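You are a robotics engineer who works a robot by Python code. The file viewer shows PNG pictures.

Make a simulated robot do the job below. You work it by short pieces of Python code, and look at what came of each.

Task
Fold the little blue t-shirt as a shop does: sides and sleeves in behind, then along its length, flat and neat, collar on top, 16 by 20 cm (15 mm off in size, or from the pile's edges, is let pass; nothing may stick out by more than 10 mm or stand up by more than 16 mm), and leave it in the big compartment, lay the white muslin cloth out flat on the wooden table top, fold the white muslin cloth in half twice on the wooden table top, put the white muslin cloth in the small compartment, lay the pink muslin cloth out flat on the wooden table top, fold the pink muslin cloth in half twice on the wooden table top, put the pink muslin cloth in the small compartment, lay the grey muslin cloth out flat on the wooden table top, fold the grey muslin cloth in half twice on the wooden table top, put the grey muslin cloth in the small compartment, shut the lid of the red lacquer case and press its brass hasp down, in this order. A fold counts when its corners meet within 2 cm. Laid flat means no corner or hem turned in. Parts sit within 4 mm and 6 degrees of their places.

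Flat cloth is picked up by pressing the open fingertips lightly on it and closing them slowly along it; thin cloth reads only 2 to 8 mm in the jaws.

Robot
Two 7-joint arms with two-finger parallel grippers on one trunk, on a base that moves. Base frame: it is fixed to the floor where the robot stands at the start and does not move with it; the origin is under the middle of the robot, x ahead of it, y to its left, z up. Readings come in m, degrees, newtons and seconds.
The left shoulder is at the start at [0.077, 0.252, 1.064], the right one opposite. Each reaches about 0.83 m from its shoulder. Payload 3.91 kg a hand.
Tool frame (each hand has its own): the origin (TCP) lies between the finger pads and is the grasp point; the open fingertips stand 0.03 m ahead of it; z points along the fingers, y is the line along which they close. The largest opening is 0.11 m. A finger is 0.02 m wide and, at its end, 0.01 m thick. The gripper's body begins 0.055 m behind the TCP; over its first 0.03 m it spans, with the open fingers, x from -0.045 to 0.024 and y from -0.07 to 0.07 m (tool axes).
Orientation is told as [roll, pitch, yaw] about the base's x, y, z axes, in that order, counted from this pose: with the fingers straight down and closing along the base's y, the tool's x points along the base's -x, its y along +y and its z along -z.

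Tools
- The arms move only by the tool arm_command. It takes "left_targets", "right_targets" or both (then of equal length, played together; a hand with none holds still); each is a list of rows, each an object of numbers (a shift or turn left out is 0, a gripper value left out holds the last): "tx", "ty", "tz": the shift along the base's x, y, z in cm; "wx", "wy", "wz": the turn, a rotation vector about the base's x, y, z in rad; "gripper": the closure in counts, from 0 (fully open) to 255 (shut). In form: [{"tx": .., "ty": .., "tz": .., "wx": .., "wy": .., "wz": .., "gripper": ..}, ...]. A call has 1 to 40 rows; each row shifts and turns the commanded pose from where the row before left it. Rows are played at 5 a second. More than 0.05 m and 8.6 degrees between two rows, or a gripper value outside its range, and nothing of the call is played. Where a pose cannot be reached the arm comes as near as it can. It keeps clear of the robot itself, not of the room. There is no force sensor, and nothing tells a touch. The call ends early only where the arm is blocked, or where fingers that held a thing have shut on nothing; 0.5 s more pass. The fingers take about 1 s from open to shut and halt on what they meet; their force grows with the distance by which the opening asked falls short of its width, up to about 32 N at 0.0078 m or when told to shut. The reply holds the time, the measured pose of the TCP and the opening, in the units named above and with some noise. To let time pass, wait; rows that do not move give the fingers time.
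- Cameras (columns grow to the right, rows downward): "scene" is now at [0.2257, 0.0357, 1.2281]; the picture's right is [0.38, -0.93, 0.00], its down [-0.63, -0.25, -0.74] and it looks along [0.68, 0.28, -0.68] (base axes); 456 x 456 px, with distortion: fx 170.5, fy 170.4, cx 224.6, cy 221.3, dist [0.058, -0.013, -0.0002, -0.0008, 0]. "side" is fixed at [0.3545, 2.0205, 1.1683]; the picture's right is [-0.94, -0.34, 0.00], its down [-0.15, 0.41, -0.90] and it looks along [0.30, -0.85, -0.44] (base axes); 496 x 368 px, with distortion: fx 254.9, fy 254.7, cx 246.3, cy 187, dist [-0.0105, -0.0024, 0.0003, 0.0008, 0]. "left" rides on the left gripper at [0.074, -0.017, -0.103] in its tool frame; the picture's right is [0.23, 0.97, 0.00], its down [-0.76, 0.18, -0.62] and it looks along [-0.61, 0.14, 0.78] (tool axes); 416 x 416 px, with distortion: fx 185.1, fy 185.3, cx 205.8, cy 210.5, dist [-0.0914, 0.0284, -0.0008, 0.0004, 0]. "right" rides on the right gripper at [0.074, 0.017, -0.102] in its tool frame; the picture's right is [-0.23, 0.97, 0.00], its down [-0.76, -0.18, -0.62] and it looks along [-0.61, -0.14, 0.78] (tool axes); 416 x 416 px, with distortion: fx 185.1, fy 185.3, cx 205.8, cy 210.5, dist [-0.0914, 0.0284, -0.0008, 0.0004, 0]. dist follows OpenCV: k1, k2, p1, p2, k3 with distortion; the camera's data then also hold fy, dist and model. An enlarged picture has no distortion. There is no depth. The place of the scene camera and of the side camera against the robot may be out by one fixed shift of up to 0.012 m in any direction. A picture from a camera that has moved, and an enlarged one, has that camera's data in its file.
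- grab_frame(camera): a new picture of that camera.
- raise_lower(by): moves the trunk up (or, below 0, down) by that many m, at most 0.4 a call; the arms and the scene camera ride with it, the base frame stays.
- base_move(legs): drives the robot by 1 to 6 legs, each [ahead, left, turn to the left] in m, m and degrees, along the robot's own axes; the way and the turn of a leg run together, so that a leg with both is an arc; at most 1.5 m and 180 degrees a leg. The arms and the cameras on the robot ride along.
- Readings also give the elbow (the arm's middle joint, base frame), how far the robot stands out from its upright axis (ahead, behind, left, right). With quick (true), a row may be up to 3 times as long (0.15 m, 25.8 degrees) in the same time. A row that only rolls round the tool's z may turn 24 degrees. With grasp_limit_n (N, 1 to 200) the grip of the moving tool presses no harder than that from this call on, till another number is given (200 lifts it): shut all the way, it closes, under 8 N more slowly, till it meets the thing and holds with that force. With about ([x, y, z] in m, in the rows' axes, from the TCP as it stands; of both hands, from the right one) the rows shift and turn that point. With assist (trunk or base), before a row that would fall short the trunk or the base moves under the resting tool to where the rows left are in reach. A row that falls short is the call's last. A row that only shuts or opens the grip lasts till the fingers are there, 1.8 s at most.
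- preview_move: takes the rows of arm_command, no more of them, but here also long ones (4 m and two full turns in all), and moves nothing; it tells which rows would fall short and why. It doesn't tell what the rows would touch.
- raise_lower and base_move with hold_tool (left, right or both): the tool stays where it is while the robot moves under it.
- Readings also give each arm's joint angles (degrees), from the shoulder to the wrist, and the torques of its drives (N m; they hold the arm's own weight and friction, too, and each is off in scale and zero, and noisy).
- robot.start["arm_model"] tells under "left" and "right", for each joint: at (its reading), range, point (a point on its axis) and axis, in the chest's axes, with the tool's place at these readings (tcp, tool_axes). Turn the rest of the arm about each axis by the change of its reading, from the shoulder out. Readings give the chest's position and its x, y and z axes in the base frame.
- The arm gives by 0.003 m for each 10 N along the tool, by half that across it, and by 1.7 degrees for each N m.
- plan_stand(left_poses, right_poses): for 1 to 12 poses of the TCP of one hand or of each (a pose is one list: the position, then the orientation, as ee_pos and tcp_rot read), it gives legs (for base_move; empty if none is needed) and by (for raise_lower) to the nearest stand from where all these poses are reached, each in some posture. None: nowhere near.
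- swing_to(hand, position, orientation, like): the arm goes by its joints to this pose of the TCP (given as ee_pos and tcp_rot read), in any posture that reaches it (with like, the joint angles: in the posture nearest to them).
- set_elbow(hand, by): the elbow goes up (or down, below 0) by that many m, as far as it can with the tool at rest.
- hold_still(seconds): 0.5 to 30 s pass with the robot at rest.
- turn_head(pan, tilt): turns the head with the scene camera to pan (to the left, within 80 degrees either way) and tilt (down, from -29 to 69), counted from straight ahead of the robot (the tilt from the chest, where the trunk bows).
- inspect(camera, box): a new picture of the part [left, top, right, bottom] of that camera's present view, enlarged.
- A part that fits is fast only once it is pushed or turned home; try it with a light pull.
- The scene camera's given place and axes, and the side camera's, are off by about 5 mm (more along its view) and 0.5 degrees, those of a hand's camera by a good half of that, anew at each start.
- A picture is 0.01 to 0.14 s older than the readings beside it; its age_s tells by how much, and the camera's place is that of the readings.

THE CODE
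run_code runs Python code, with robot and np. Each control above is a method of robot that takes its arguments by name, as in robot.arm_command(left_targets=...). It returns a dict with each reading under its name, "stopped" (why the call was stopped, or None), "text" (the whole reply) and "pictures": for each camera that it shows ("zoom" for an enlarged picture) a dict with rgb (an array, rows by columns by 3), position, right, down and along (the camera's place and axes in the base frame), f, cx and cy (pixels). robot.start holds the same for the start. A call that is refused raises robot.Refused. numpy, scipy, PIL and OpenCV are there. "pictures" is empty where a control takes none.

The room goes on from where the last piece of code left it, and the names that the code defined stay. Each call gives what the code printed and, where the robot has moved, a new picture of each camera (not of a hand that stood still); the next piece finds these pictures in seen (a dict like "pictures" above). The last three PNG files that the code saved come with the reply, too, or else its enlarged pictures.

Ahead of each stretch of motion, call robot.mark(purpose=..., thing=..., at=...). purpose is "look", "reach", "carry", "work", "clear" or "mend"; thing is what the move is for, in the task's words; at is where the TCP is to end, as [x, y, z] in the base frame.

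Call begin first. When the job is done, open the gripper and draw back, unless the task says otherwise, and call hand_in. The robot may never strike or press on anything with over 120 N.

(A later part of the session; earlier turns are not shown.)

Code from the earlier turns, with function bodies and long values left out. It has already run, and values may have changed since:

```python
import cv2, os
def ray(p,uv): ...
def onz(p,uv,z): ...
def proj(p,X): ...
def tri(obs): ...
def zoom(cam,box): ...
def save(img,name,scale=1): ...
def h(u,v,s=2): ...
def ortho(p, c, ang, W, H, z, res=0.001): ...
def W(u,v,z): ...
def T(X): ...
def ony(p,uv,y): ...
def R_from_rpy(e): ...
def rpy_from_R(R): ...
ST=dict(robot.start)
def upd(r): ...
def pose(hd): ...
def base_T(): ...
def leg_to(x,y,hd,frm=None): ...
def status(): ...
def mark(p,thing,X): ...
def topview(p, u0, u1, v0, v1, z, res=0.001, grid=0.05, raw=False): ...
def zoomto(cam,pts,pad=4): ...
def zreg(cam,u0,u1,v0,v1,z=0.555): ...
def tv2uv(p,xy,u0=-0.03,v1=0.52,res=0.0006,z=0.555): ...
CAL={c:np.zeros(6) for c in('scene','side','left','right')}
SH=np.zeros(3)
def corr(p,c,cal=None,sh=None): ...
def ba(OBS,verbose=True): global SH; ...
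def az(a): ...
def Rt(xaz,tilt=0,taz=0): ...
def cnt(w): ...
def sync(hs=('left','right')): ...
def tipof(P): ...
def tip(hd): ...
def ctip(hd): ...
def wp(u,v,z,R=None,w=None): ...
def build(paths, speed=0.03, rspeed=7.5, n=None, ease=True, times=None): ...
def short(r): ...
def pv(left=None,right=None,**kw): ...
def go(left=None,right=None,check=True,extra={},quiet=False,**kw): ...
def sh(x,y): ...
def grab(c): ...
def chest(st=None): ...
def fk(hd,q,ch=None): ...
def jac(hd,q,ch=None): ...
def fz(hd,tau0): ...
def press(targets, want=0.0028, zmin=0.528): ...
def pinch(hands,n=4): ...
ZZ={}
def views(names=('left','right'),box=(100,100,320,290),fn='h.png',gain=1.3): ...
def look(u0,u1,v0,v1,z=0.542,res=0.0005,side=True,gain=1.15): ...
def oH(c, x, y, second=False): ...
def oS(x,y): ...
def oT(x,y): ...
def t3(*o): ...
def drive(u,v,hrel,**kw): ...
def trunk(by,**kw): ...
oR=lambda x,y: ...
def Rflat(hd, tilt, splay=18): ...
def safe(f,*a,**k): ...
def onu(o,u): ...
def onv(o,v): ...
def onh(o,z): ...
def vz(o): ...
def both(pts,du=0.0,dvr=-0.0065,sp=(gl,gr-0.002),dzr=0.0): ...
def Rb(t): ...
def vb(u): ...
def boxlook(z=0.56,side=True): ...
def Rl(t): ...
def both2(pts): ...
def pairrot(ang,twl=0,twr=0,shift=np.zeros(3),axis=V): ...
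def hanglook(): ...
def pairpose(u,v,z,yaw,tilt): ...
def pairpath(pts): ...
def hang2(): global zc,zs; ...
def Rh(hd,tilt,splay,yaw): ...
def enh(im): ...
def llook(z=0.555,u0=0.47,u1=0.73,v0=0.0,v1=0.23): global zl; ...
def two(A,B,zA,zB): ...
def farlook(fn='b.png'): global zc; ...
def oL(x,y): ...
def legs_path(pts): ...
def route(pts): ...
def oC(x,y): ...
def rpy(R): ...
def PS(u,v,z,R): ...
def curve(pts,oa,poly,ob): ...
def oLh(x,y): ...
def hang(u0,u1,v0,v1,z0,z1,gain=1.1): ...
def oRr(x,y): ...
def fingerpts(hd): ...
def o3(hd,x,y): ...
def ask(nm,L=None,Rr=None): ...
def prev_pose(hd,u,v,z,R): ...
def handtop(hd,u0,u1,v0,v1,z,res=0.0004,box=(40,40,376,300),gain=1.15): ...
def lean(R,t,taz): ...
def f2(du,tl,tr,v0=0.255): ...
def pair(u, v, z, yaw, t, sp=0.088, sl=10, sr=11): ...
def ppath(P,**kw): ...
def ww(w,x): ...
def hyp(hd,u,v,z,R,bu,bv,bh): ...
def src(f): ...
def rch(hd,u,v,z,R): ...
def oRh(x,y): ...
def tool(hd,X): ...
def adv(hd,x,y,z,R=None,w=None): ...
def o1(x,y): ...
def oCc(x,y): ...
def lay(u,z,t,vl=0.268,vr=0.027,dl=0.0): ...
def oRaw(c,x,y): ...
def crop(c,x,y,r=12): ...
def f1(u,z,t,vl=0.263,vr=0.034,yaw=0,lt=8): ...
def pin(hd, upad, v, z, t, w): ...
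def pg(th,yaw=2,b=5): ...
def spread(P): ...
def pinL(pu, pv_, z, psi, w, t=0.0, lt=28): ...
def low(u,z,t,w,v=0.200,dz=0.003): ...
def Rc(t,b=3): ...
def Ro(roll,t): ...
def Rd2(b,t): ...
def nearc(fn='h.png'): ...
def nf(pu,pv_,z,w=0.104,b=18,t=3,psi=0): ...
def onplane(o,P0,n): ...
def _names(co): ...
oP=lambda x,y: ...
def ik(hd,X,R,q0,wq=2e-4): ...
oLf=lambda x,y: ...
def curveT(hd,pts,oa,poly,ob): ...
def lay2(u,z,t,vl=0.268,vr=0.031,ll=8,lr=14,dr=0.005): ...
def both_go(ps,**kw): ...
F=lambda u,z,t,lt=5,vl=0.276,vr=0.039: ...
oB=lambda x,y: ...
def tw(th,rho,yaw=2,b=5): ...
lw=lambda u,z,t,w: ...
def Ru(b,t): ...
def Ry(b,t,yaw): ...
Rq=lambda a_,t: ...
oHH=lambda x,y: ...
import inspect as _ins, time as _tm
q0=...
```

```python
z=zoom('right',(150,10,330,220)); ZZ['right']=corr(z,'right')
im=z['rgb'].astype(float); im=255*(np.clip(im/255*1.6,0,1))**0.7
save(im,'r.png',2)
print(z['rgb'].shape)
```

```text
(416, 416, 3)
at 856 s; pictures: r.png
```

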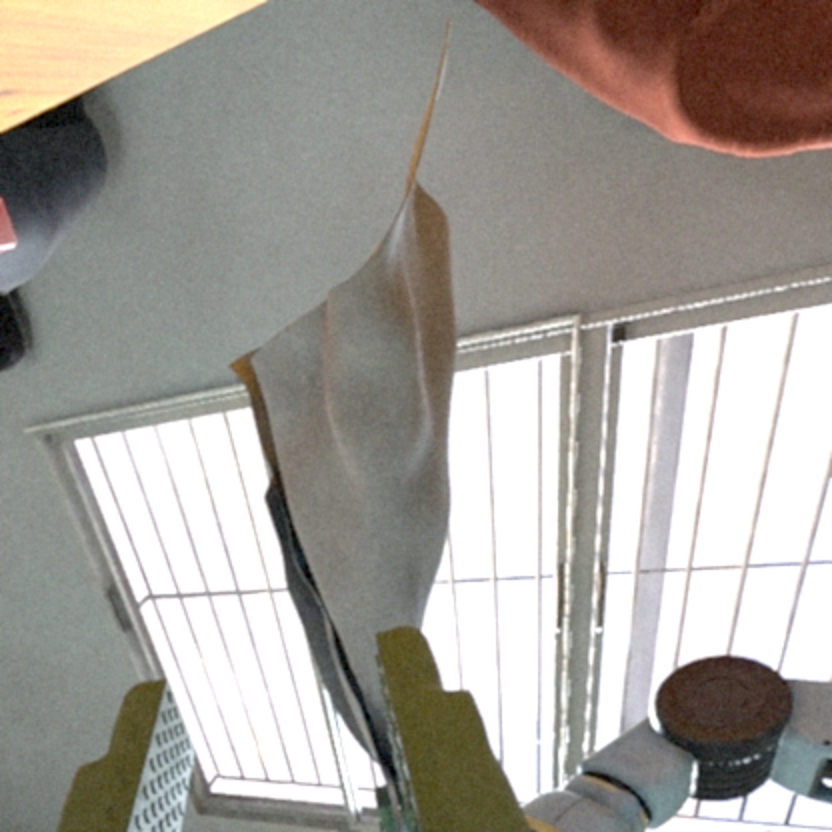

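```python
print('D',t3(oC(481,738),oS(511,573),oRh(449,18)))
print('P',t3(oS(375,438),oRh(232,365)), t3(oS(375,438),oH('left',333,160)))
print('Q',t3(oC(539,191),oRh(390,790)))
for v in (0.28,0.30,0.32,0.34,0.36):
    print(v,onv(oRh(252,355),v), onv(oRh(268,487),v))
```

```text
D (array([0.2381, 0.3336, 0.6191]), array([4.3, 3.5, 7.6]))
P (array([0.3456, 0.3607, 0.6906]), array([0.2, 0.2])) (array([0.3516, 0.3534, 0.6865]), array([0.1, 0.1]))
Q (array([0.2934, 0.3069, 0.9147]), array([16.5, 16.5]))
0.28 [0.2914 0.28   0.6808] [0.2971 0.28   0.7238]
0.3 [0.3021 0.3    0.6828] [0.3082 0.3    0.7293]
0.32 [0.3127 0.32   0.6847] [0.3193 0.32   0.7348]
0.34 [0.3234 0.34   0.6867] [0.3304 0.34   0.7402]
0.36 [0.334  0.36   0.6886] [0.3415 0.36   0.7457]
at 856 s; pictures: none, as the robot has not moved
```

```python
for s in [(553,575),(578,655),(530,490),(500,370)]:
    for r_ in [(330,290),(252,355),(268,487),(410,195),(380,245)]:
        X,e=t3(oC(*s),oRh(*r_)); 
        if e[0]<9: print(s,r_,X,e, 'dist',round(np.linalg.norm(X-np.array([0.30,0.33,0.945])),3))
z=zoom('right',(185,70,255,200)); 
im=z['rgb'].astype(float); im=255*(np.clip(im/255*2.2,0,1))**0.7
save(im,'r2.png',2)
z=zoom('left',(150,60,250,180)); save(np.clip(z['rgb']*1.1,0,255),'l.png',2)
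```

```text
(553, 575) (252, 355) [0.2992 0.2952 0.6821] [0.4 0.4] dist 0.265
(578, 655) (330, 290) [0.2608 0.2827 0.6689] [0.1 0.1] dist 0.283
(530, 490) (268, 487) [0.3127 0.3063 0.7317] [1.1 1.1] dist 0.215
at 856 s; pictures: r2.png, l.png
```

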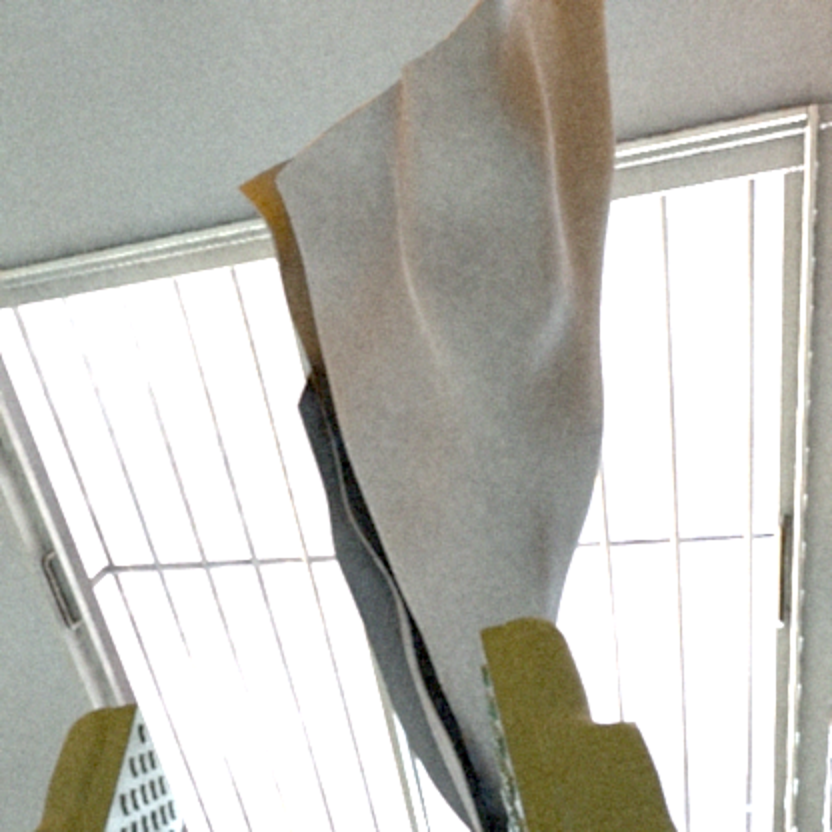

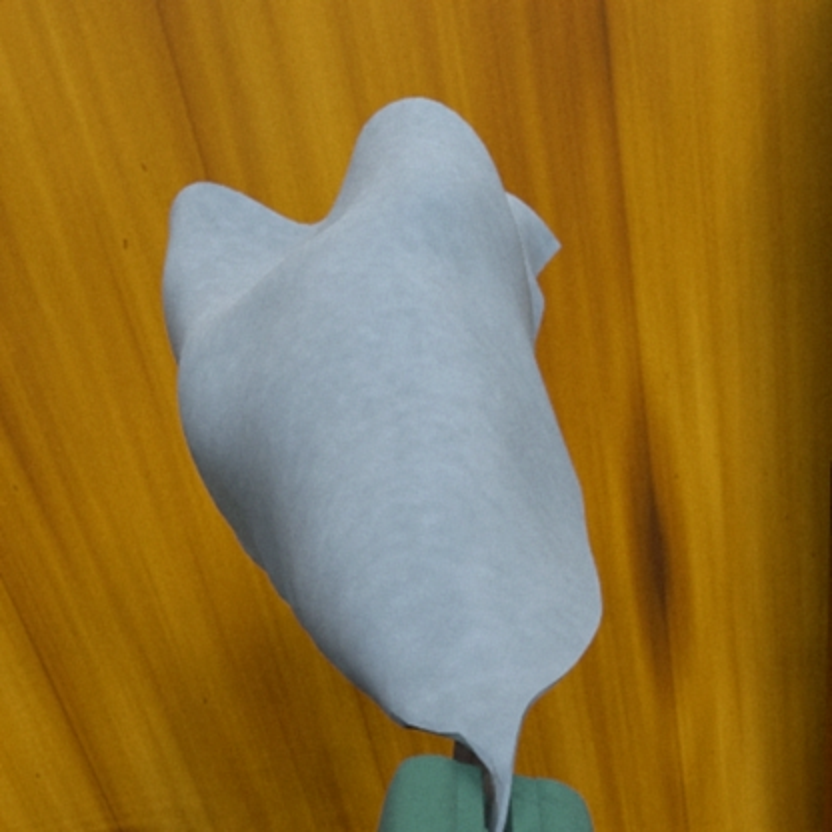

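```python
mark('work','grey muslin cloth',W(0.285,0.335,0.945))
go(left=[wp(0.293,0.333,0.94,Rt(28,7,330)),wp(0.285,0.335,0.945,Rt(-10,8,330))],
   right=[wp(0.245,0.155,0.722,Rt(247,90,67),0.04),wp(0.26,0.165,0.712,Rt(248,90,68),0.036)],n=16)
robot.hold_still(seconds=2.5)
def rview(box=(130,10,310,220),g=1.6,fn='r.png',hd='right'):
    z=zoom(hd,box); ZZ[hd]=corr(z,hd)
    im=z['rgb'].astype(float); save(255*(np.clip(im/255*g,0,1))**0.7,fn,2)
rview()
hang(0.20,0.40,0.20,0.42,0.58,0.95,gain=1.4)
```

```text
left tip [0.2848 0.3351 0.9453] err mm [-0.1865  0.0778  0.3016] w 0.0018 rot err 0.17 rows 16
right tip [0.2607 0.1652 0.7123] err mm [0.727  0.1855 0.3463] w 0.0356 rot err 0.22 rows 16
at 862 s; pictures: scene, right, left, side, r.png, b.png, a.png
```

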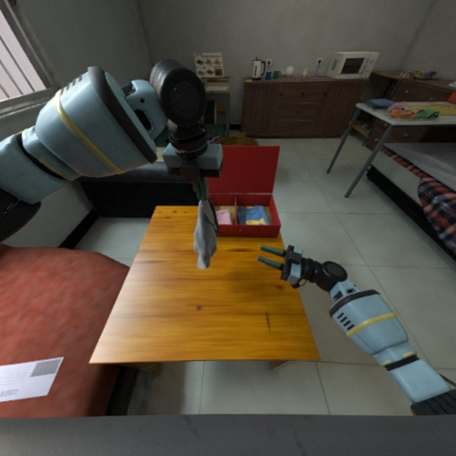

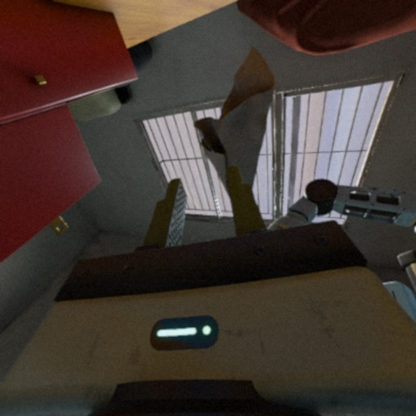

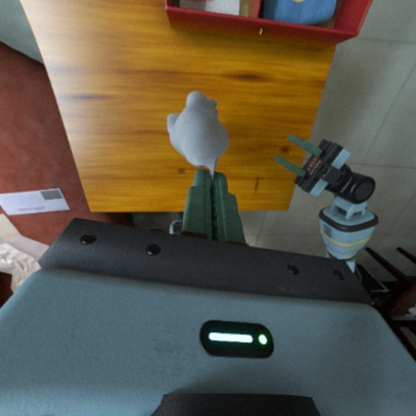

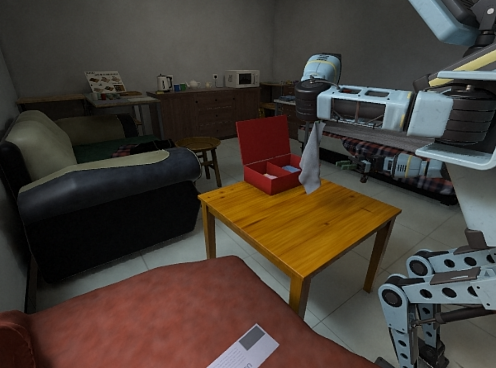

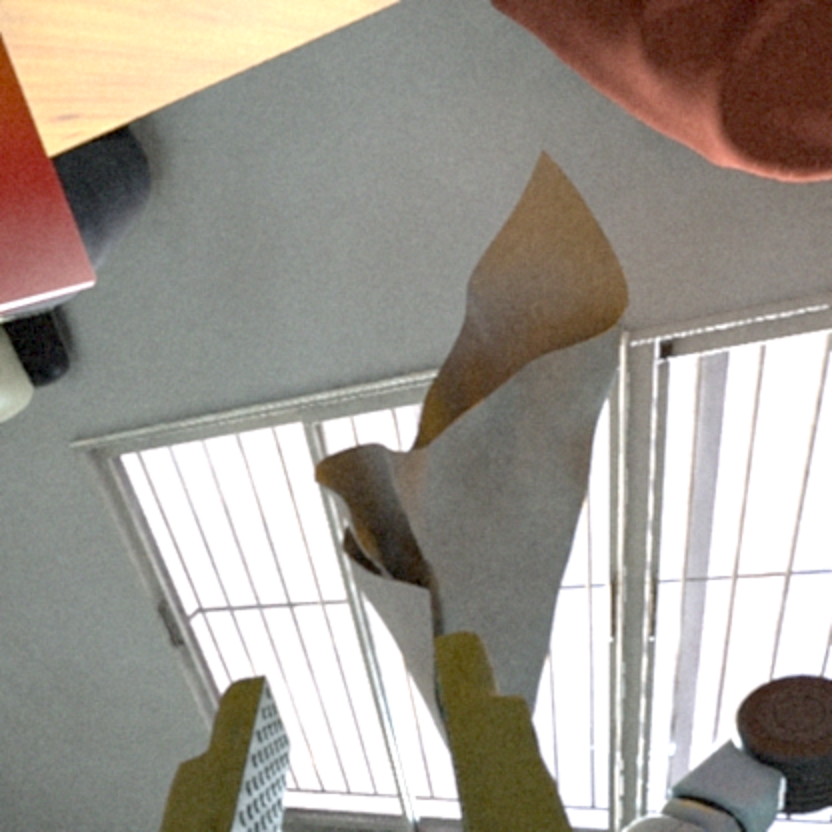

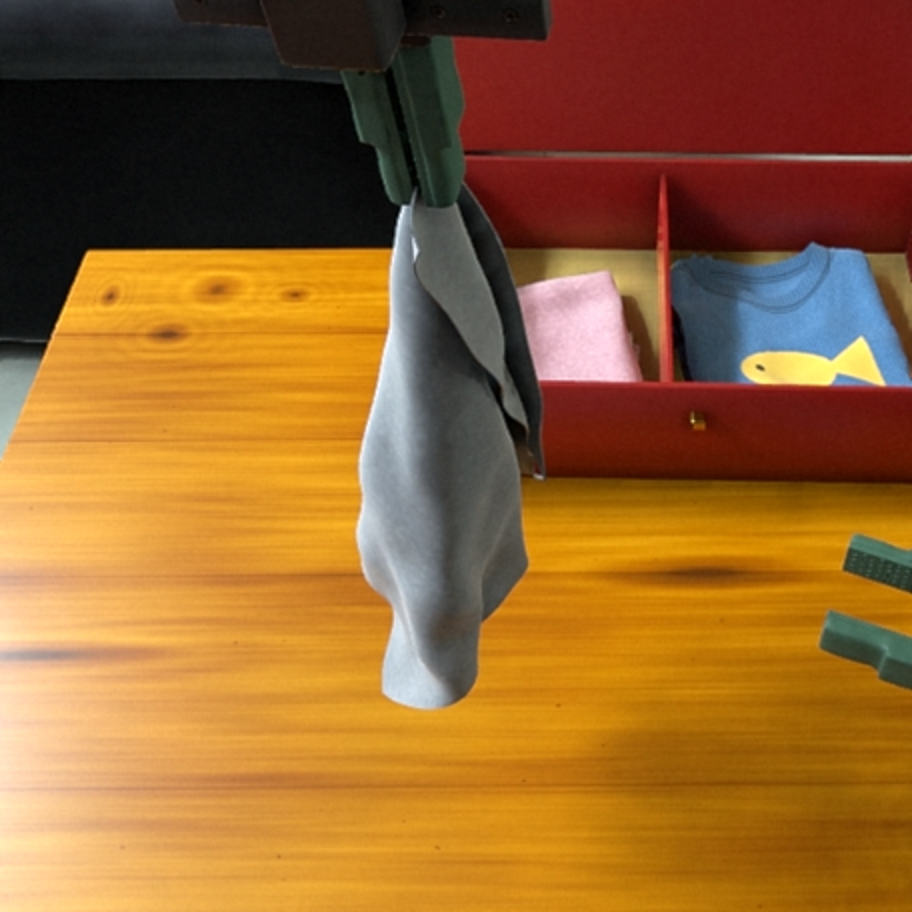

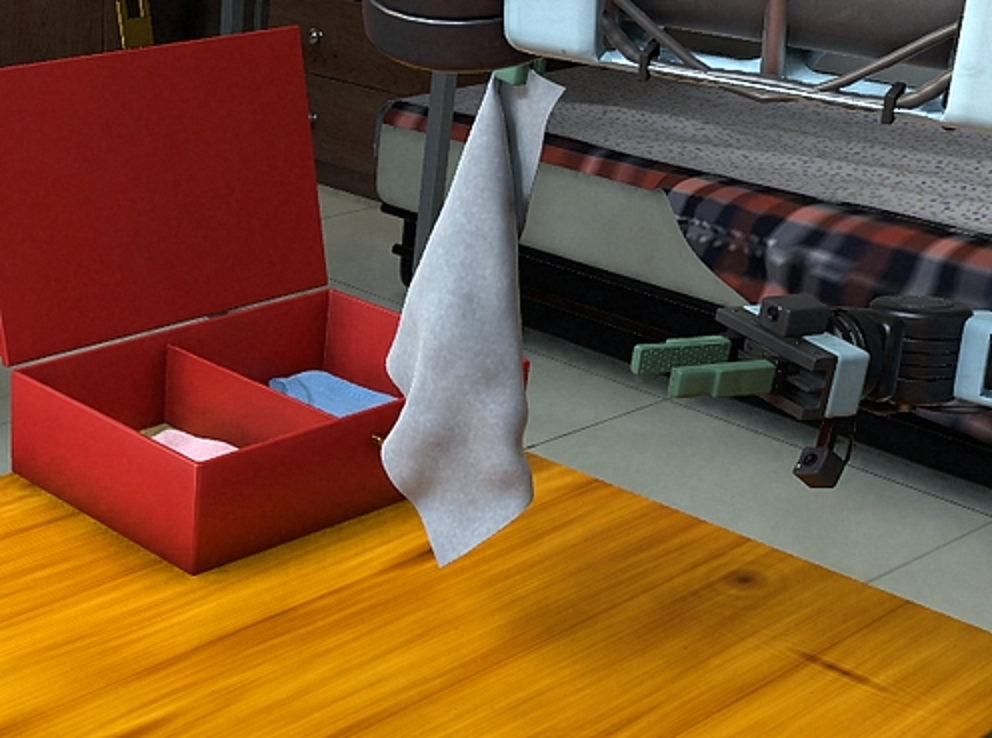

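```python
rview(box=(175,100,255,180),g=2.4)
z=zoom('left',(160,70,250,160)); ZZ['left']=corr(z,'left'); save(np.clip(z['rgb']*1.3,0,255),'l.png',2)
z=zoomto('scene',[W(u,v,z) for u in (0.27,0.35) for v in (0.27,0.33) for z in (0.69,0.80)]); ZZ['scene']=corr(z,'scene'); save(255*np.clip(z['rgb']/255*1.7,0,1)**0.8,'b.png',2)
```

```text
at 862 s; pictures: r.png, l.png, b.png
```

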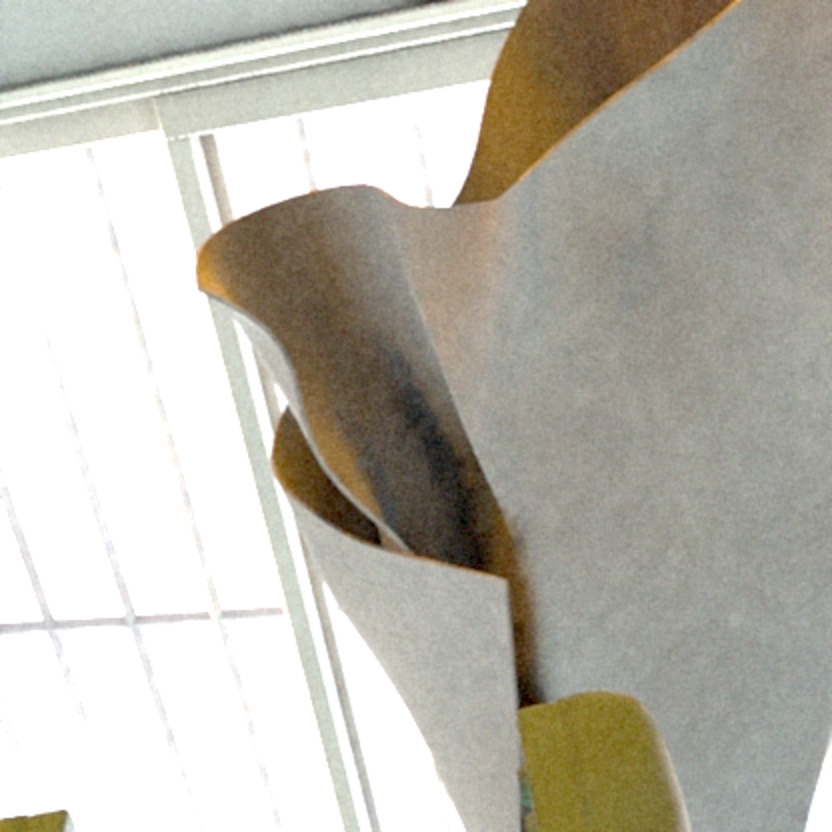

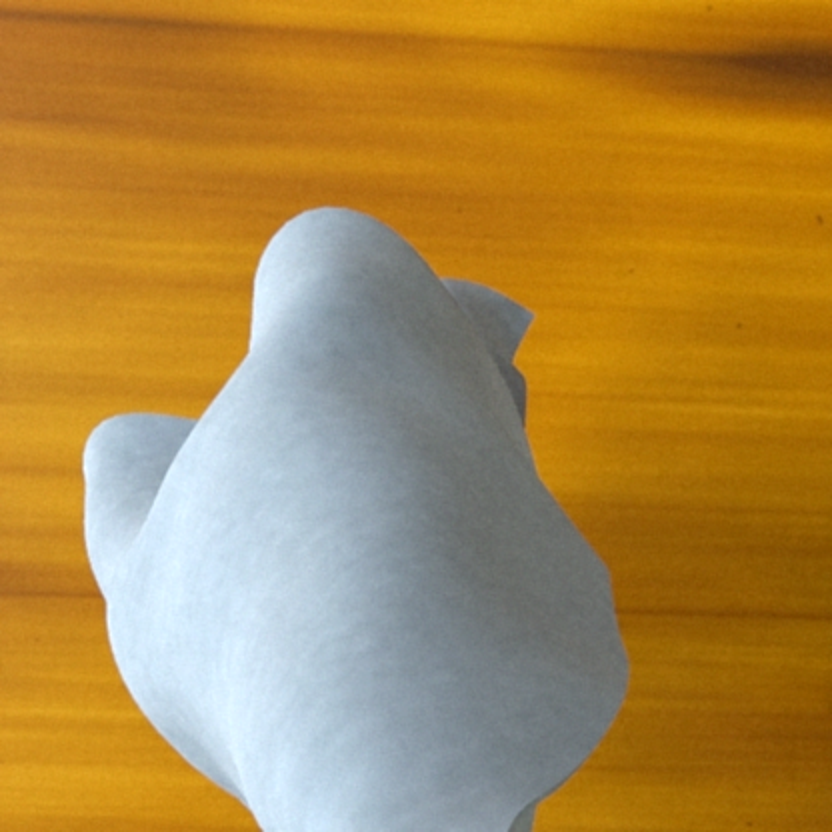

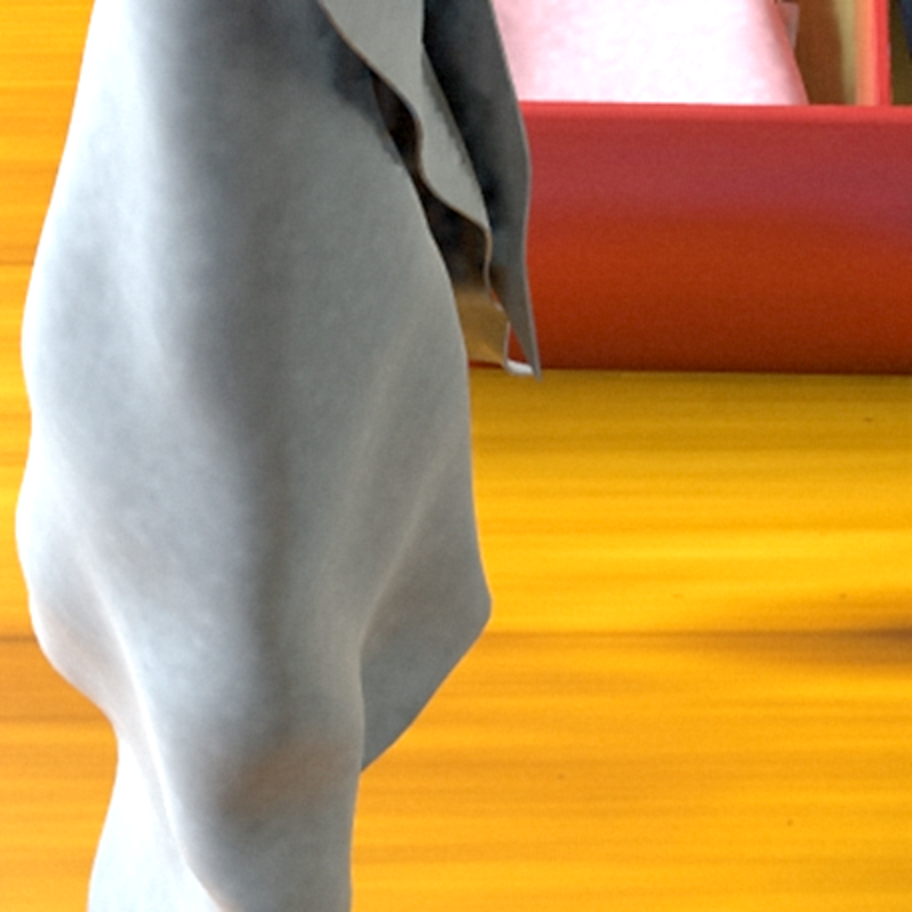

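```python
print('S',t3(oC(540,379),oRh(508,580)))
print('P',t3(oLh(533,316),oRh(200,290)), t3(oC(530,372),oRh(200,290)))
print('wave',t3(oLh(525,378),oRh(285,350)), t3(oC(508,368),oRh(285,350)))
q0=np.array(ST['left_joint angles']); print(q0)
for X,Rf in [((0.335,0.262,0.833),lambda a:Rt(a,10,270)),((0.335,0.262,0.833),lambda a:lean(Rt(a,10,270),20,0)),((0.335,0.262,0.833),lambda a:lean(Rt(a,25,270),20,0)),((0.29,0.262,0.74),lambda a:lean(Rt(a,10,270),25,0)),((0.20,0.262,0.655),lambda a:lean(Rt(a,10,270),30,0)),((0.094,0.262,0.556),lambda a:lean(Rt(a,10,270),44,0))]:
    for a in (-40,-55,-70,-80):
        qq=q0.copy(); qq[6]=-150
        print(X,a,ik('left',W(*X),Rf(a),qq))
```

```text
S (array([0.2947, 0.2995, 0.7545]), array([5.6, 5.6]))
P (array([0.3364, 0.3041, 0.7052]), array([4.5, 4.5])) (array([0.3354, 0.3031, 0.7074]), array([4.9, 4.9]))
wave (array([0.3256, 0.3059, 0.7156]), array([4.3, 4.3])) (array([0.3263, 0.3068, 0.7189]), array([5.5, 5.5]))
[ 122.    18.8  -72.2   84.7   83.4 -101.  -125.6]
(0.335, 0.262, 0.833) -40 (array([ 114.,    4.,  -75.,   56.,   81.,  -89., -169.]), np.float64(0.0), array([0.12, 0.52, 1.02]))
(0.335, 0.262, 0.833) -55 (array([ 121.,    8.,  -90.,   66.,   90.,  -79., -172.]), np.float64(13.3), array([0.12, 0.54, 1.05]))
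(0.335, 0.262, 0.833) -70 (array([ 127.,   11., -100.,   77.,   90.,  -70., -172.]), np.float64(27.0), array([0.12, 0.56, 1.08]))
(0.335, 0.262, 0.833) -80 (array([ 133.,   11., -110.,   83.,   90.,  -60., -172.]), np.float64(33.9), array([0.11, 0.56, 1.12]))
(0.335, 0.262, 0.833) -40 (array([ 112.,   13.,  -80.,   81.,   65.,  -79., -154.]), np.float64(0.0), array([0.11, 0.57, 1.01]))
(0.335, 0.262, 0.833) -55 (array([ 113.,   13.,  -82.,   81.,   66.,  -78., -169.]), np.float64(0.0), array([0.11, 0.57, 1.02]))
(0.335, 0.262, 0.833) -70 (array([ 139.,    9., -119.,   84.,   90.,  -50., -172.]), np.float64(4.8), array([0.11, 0.55, 1.14]))
(0.335, 0.262, 0.833) -80 (array([ 146.,    5., -130.,   88.,   90.,  -40., -172.]), np.float64(10.5), array([0.1 , 0.53, 1.18]))
(0.335, 0.262, 0.833) -40 (array([ 106.,   20.,  -73.,   85.,   69.,  -68., -162.]), np.float64(0.0), array([0.1 , 0.61, 0.98]))
(0.335, 0.262, 0.833) -55 (array([ 123.,   21.,  -99.,   85.,   85.,  -51., -172.]), np.float64(0.3), array([0.11, 0.62, 1.06]))
(0.335, 0.262, 0.833) -70 (array([ 141.,   15., -125.,   90.,   90.,  -30., -172.]), np.float64(7.5), array([0.1 , 0.59, 1.15]))
(0.335, 0.262, 0.833) -80 (array([ 149.,    8., -139.,   93.,   90.,  -17., -172.]), np.float64(10.3), array([0.09, 0.55, 1.19]))
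(0.29, 0.262, 0.74) -40 (array([ 102.,   16.,  -86.,   92.,   49.,  -73., -143.]), np.float64(0.0), array([0.09, 0.59, 0.95]))
(0.29, 0.262, 0.74) -55 (array([ 104.,   16.,  -89.,   92.,   50.,  -71., -157.]), np.float64(0.0), array([0.1 , 0.59, 0.96]))
(0.29, 0.262, 0.74) -70 (array([ 107.,   16.,  -92.,   92.,   52.,  -70., -170.]), np.float64(0.0), array([0.1 , 0.59, 0.97]))
(0.29, 0.262, 0.74) -80 (array([ 119.,   14., -108.,   92.,   60.,  -59., -172.]), np.float64(0.0), array([0.11, 0.58, 1.04]))
(0.2, 0.262, 0.655) -40 (array([  90.,   19.,  -94.,  105.,   26.,  -74., -128.]), np.float64(0.0), array([0.06, 0.6 , 0.89]))
(0.2, 0.262, 0.655) -55 (array([  94.,   18.,  -98.,  105.,   28.,  -73., -140.]), np.float64(0.0), array([0.07, 0.6 , 0.9 ]))
(0.2, 0.262, 0.655) -70 (array([  97.,   18., -102.,  105.,   29.,  -71., -152.]), np.float64(0.0), array([0.08, 0.6 , 0.92]))
(0.2, 0.262, 0.655) -80 (array([  99.,   17., -105.,  105.,   30.,  -70., -160.]), np.float64(0.0), array([0.08, 0.6 , 0.93]))
(0.094, 0.262, 0.556) -40 (array([  79.,   14., -116.,  103.,   -8.,  -80., -105.]), np.float64(0.0), array([0.01, 0.58, 0.83]))
(0.094, 0.262, 0.556) -55 (array([  82.,   12., -120.,  103.,   -6.,  -81., -115.]), np.float64(0.0), array([0.03, 0.57, 0.84]))
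(0.094, 0.262, 0.556) -70 (array([  86.,   10., -124.,  103.,   -3.,  -81., -126.]), np.float64(0.0), array([0.04, 0.56, 0.85]))
(0.094, 0.262, 0.556) -80 (array([  88.,    8., -127.,  103.,   -1.,  -81., -133.]), np.float64(0.0), array([0.05, 0.55, 0.86]))
at 862 s; pictures: none, as the robot has not moved
```

```python
print('lower hem'); print(curve([(508,580),(420,560),(350,535),(295,495),(275,465)],oRh,[(540,378),(533,330),(528,290),(525,240),(528,170),(520,110)],oC))
print('up hem'); print(curve([(508,580),(513,650),(518,710),(520,800)],oRh,[(540,378),(515,335),(495,290),(492,240),(470,170),(440,90),(424,50)],oC))
print('QP hem'); print(curve([(200,290),(250,315),(285,355),(305,430),(350,495),(410,552)],oRh,[(530,373),(508,368),(508,315),(488,280),(488,230),(455,210),(422,175),(418,120),(375,75),(325,5)],oC))
for c,o in (('right',oRh(508,580)),):
    print([np.round(tool('right',onv(o,v)),4) for v in (0.29,0.30,0.31)])
print(onv(oRh(508,580),0.2995), onv(oC(540,379),0.2995))
```

```text
lower hem
(508, 580) [540. 378.] [0.2947 0.2996 0.7546] [5.6 5.6]
(420, 560) [540. 378.] [0.3047 0.2982 0.7472] [2.1 2.1]
(350, 535) [540. 376.] [0.313  0.2975 0.7405] [0.1 0.1]
(295, 495) [538. 364.] [0.321  0.2982 0.734 ] [0. 0.]
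(275, 465) [539. 374.] [0.3229 0.298  0.729 ] [0.1 0.1]
None
up hem
(508, 580) [540. 378.] [0.2947 0.2996 0.7546] [5.6 5.6]
(513, 650) [540. 378.] [0.2921 0.2976 0.7626] [2.2 2.2]
(518, 710) [529. 358.] [0.2914 0.2981 0.7715] [0. 0.]
(520, 800) [493. 259.] [0.2959 0.3034 0.791 ] [0. 0.]
None
QP hem
(200, 290) [508. 368.] [0.3367 0.3068 0.7079] [4.2 4.2]
(250, 315) [510. 368.] [0.3307 0.3067 0.7133] [5.5 5.5]
(285, 355) [508. 368.] [0.3262 0.3066 0.7194] [5.2 5.2]
(305, 430) [508. 368.] [0.3222 0.3048 0.7282] [2.3 2.3]
(350, 495) [508. 368.] [0.3157 0.3038 0.7377] [1.2 1.2]
(410, 552) [508. 368.] [0.3076 0.3033 0.7474] [1.3 1.3]
None
[array([-0.0336,  0.0236,  0.1252]), array([-0.038 ,  0.0238,  0.1359]), array([-0.0424,  0.024 ,  0.1466])]
[0.2898 0.2995 0.7503] [0.3527 0.2995 0.6907]
at 862 s; pictures: none, as the robot has not moved
```

```python
print(CAL,SH)
print('P L-scene',t3(oLh(533,316),oC(530,372)))
p,R=pose('right'); w=ST['right_width']
tips=[p+R@np.array([sx*0.01,sy*(w/2),0.03]) for sx in(-1,1) for sy in(-1,1)]
hang(0.22,0.36,0.12,0.34,0.66,0.80,gain=1.4)
for c,fn in (('scene','b.png'),('side','a.png')):
    im=np.clip(ZZ[c]['rgb']*1.5,0,255).astype(np.uint8); im=cv2.resize(im,None,fx=2,fy=2,interpolation=cv2.INTER_CUBIC)
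    for q in proj(ZZ[c],np.array(tips)): cv2.circle(im,(int(q[0]*2+.5),int(q[1]*2+.5)),3,(255,0,255),-1)
    save(im,fn)
rview(box=(175,100,255,180),g=2.4)
```

```text
{'scene': array([-0.0014,  0.0067, -0.0001,  0.006 ,  0.0012, -0.0039]), 'side': array([0.0009, 0.0018, 0.0023, 0.0019, 0.0054, 0.0024]), 'left': array([-0.004 , -0.0007,  0.001 , -0.0009,  0.0012,  0.0013]), 'right': array([ 0.0022,  0.0011, -0.0024, -0.    , -0.0015, -0.0009])} [-0.0015  0.0053 -0.0075]
P L-scene (array([0.3405, 0.3015, 0.7076]), array([0.8, 0.8]))
at 862 s; pictures: b.png, a.png, r.png
```

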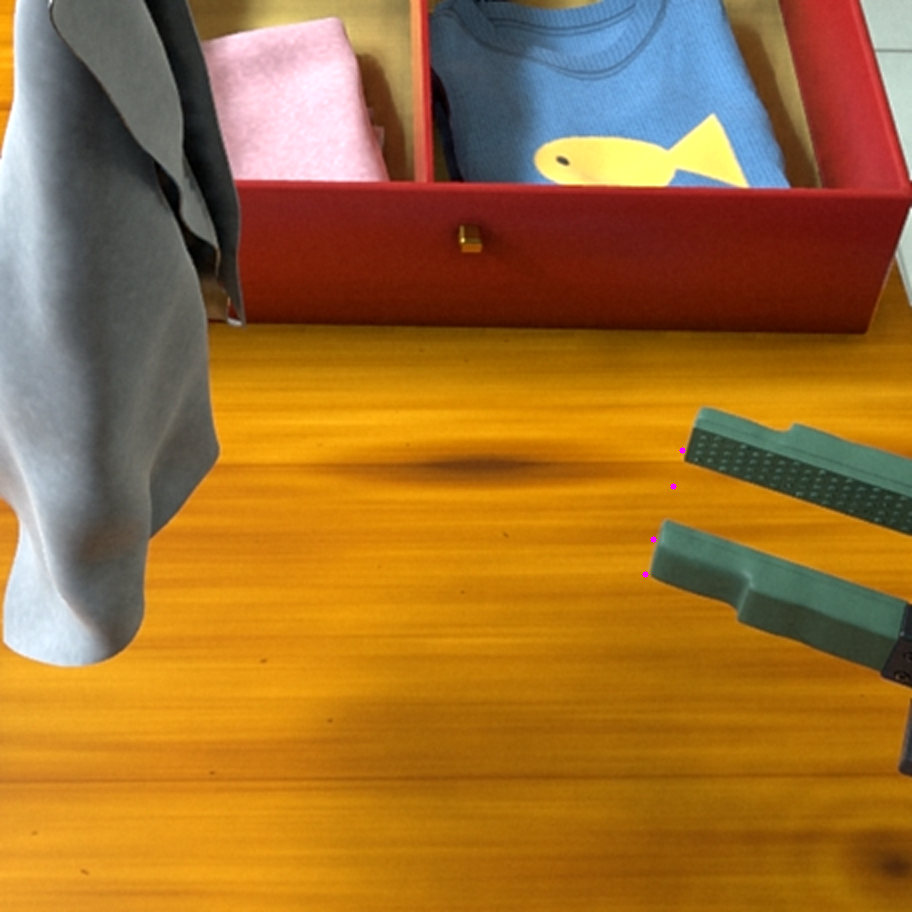

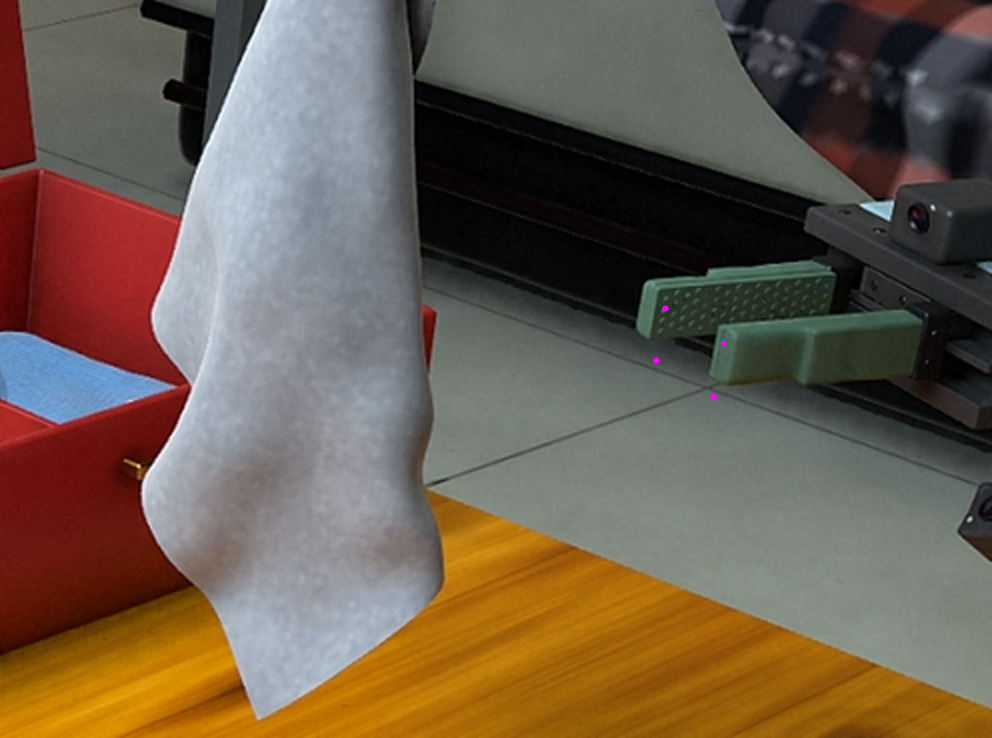

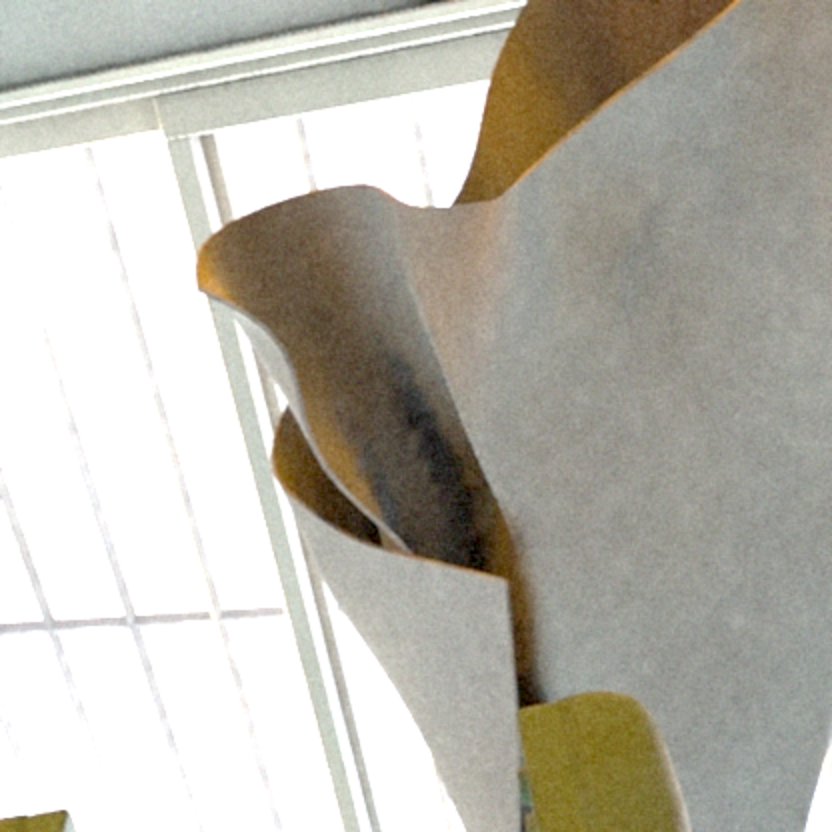

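```python
Pt=onv(oRh(200,290),0.303); print('P told',Pt, tool('right',Pt))
for px in [(533,316),(505,293),(455,279)]: print(px,onh(oLh(*px),0.7076),onh(oLh(*px),0.70))
Rg=Rt(243,90,63); d=np.array([np.cos(np.radians(63)),np.sin(np.radians(63)),0])
X=Pt-0.04*d+np.array([0,0,0.008]); print(X)
mark('reach','grey muslin cloth',W(*X))
go(right=[wp(*X,Rg,0.028)],n=9)
robot.hold_still(seconds=0.8)
rview(box=(150,100,270,220),g=2.2)
z=zoom('left',(160,70,290,200)); ZZ['left']=corr(z,'left'); save(np.clip(z['rgb']*1.3,0,255),'l.png',2)
z=zoomto('scene',[W(u,v,z) for u in (0.29,0.36) for v in (0.24,0.33) for z in (0.68,0.76)]); ZZ['scene']=corr(z,'scene'); save(255*np.clip(z['rgb']/255*1.7,0,1)**0.8,'b.png',2)
```

```text
P told [0.3307 0.303  0.7041] [ 0.0085 -0.0127  0.154 ]
(533, 316) [0.3403 0.3022 0.7076] [0.3402 0.3012 0.7   ]
(505, 293) [0.344  0.3083 0.7076] [0.344  0.3074 0.7   ]
(455, 279) [0.3458 0.3186 0.7076] [0.3459 0.3179 0.7   ]
[0.3125 0.2674 0.7121]
right tip [0.3131 0.2675 0.7118] err mm [ 0.5962  0.1707 -0.2988] w 0.0296 rot err 0.32 rows 9
at 865 s; pictures: scene, right, side, r.png, l.png, b.png
```

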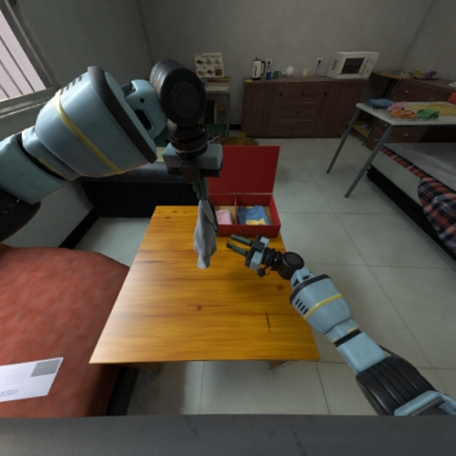

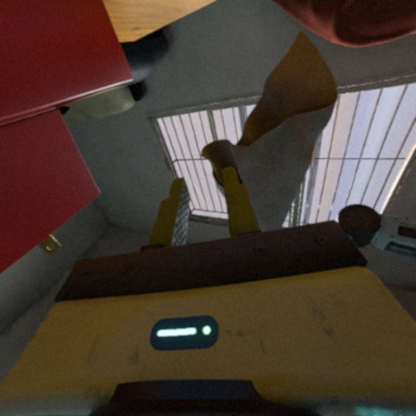

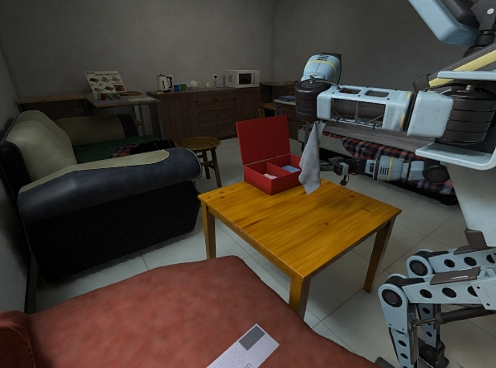

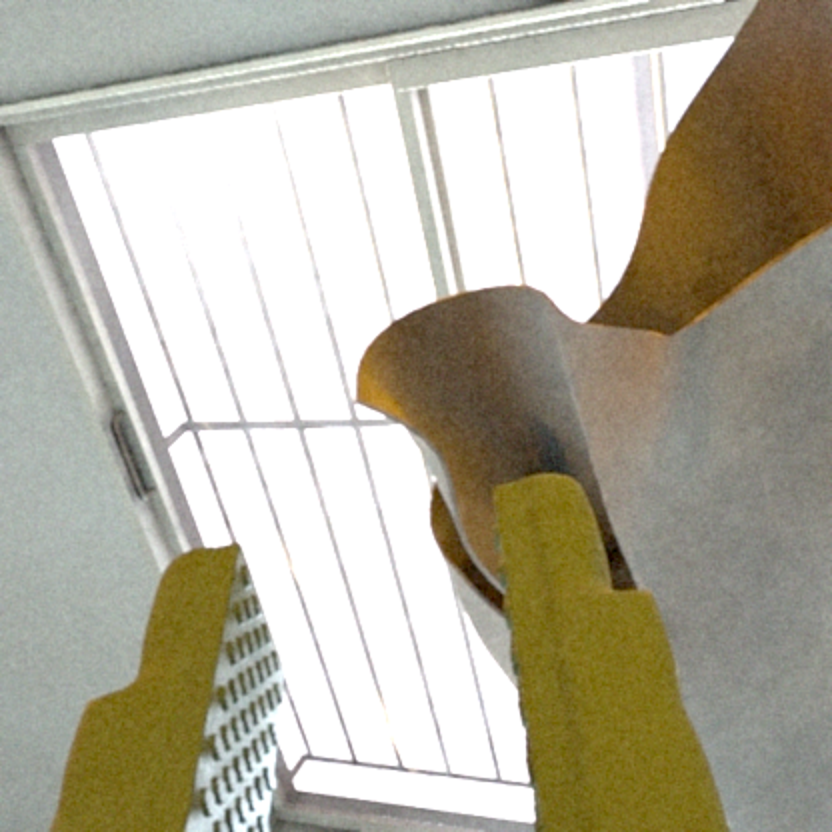

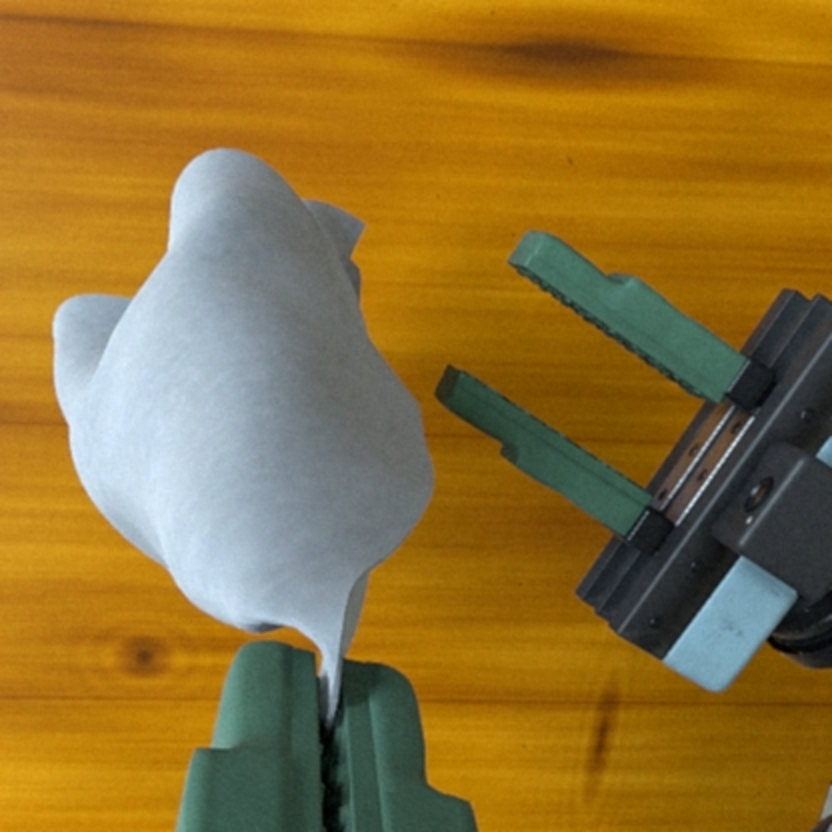

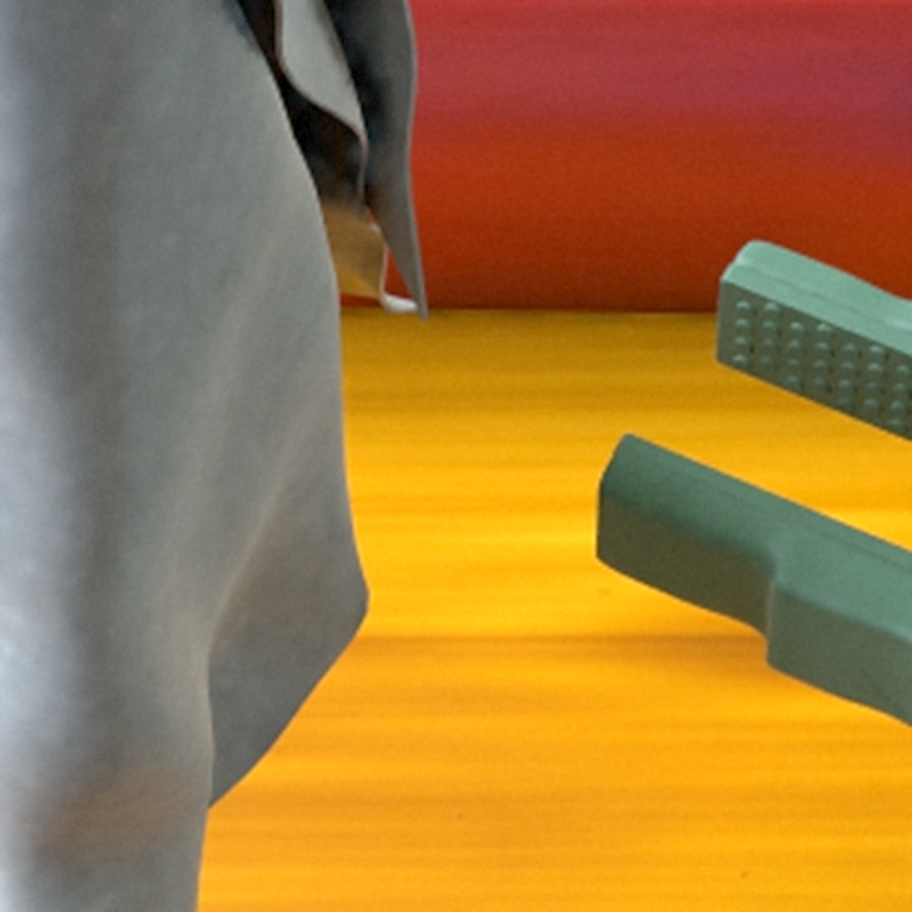

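```python
p,R=pose('right')
def onz(hd,o,zt):
    p,R=pose(hd); return tool(hd,onplane(o,p+R[:,2]*(0.03+zt),R[:,2]))
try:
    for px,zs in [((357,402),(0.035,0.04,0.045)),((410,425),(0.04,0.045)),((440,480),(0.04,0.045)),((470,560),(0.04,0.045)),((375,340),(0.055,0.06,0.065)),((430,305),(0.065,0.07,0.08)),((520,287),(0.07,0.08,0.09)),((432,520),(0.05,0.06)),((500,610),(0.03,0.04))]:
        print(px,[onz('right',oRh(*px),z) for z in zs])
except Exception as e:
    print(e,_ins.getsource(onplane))
print(t3(oRh(357,402),oLh(364,224)))
print(tool('right',onh(oLh(364,224),0.7076)), tool('right',onh(oLh(510,262),0.728)),tool('right',onh(oLh(450,366),0.728)))
```

```text
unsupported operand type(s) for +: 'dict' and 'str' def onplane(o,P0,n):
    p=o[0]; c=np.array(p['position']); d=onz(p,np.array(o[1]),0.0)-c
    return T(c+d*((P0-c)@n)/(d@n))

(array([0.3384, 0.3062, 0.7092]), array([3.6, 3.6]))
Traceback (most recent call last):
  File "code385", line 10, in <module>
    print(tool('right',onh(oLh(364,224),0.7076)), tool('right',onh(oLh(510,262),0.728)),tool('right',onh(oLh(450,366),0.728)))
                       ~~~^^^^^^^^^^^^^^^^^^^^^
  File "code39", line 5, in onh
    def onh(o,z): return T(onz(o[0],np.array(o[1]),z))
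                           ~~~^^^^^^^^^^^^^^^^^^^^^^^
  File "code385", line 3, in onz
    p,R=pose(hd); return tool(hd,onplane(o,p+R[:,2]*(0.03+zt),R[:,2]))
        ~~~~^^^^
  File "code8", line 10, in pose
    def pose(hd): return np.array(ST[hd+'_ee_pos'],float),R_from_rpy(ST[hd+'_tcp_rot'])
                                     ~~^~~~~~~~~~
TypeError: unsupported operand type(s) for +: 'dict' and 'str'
at 865 s; pictures: none, as the robot has not moved
```

```python
def onz(p,uv,z):
    d=ray(p,uv); o=np.array(p['position'])
    t=(z-o[2])/d[:,2]
    out=o+d*t[:,None]
    return out[0] if np.ndim(uv)==1 else out
def attz(hd,o,zt):
    p,R=pose(hd); return tool(hd,onplane(o,p+R[:,2]*(0.03+zt),R[:,2]))
for px,zs in [((357,402),(0.035,0.04,0.045)),((410,425),(0.04,0.045)),((440,480),(0.04,0.045)),((470,560),(0.04,0.045)),((375,340),(0.055,0.06,0.065)),((430,305),(0.065,0.07,0.08)),((520,287),(0.07,0.08,0.09)),((432,520),(0.05,0.06)),((500,610),(0.03,0.04))]:
    print(px,[attz('right',oRh(*px),z) for z in zs])
print(tool('right',onh(oLh(364,224),0.7076)), tool('right',onh(oLh(510,262),0.728)),tool('right',onh(oLh(450,366),0.728)))
print('fingertip corners in own cam',attz('right',oRh(238,545),0),attz('right',oRh(497,486),0))
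```

```text
(357, 402) [array([ 0.0074, -0.0003,  0.035 ]), array([ 0.0054, -0.0009,  0.04  ]), array([ 0.0035, -0.0015,  0.045 ])]
(410, 425) [array([0.0002, 0.0059, 0.04  ]), array([-0.0019,  0.0055,  0.045 ])]
(440, 480) [array([-0.0094,  0.0085,  0.04  ]), array([-0.0118,  0.0082,  0.045 ])]
(470, 560) [array([-0.024 ,  0.0104,  0.04  ]), array([-0.0268,  0.0101,  0.045 ])]
(375, 340) [array([0.0086, 0.0025, 0.055 ]), array([0.0068, 0.002 , 0.06  ]), array([0.0051, 0.0016, 0.065 ])]
(430, 305) [array([0.0086, 0.0114, 0.065 ]), array([0.007 , 0.0112, 0.07  ]), array([0.0037, 0.0108, 0.08  ])]
(520, 287) [array([0.0065, 0.026 , 0.07  ]), array([0.0032, 0.0264, 0.08  ]), array([-0.0001,  0.0267,  0.09  ])]
(432, 520) [array([-0.0209,  0.0051,  0.05  ]), array([-0.026 ,  0.0044,  0.06  ])]
(500, 610) [array([-0.0281,  0.0138,  0.03  ]), array([-0.0343,  0.0135,  0.04  ])]
[ 0.0043 -0.0089  0.0451] [-0.0161 -0.0205  0.0068] [-0.0162  0.01    0.0068]
fingertip corners in own cam [ 0.0067 -0.0149  0.    ] [0.0073 0.0173 0.    ]
at 865 s; pictures: none, as the robot has not moved
```

```python
go(right=[adv('right',0.0,0.003,0.03,None,0.023),adv('right',0.0,0.003,0.059,None,0.022)],n=7)
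rview(box=(150,110,270,230),g=2.2)
z=zoom('left',(160,70,290,200)); ZZ['left']=corr(z,'left'); save(np.clip(z['rgb']*1.3,0,255),'l.png',2)
z=zoomto('scene',[W(u,v,z) for u in (0.29,0.36) for v in (0.24,0.33) for z in (0.68,0.76)]); ZZ['scene']=corr(z,'scene'); save(255*np.clip(z['rgb']/255*1.7,0,1)**0.8,'b.png',2)
```

```text
right tip [0.3371 0.3219 0.7124] err mm [0.5098 0.5762 0.2622] w 0.0226 rot err 0.5 rows 7
at 867 s; pictures: scene, right, side, r.png, l.png, b.png
```

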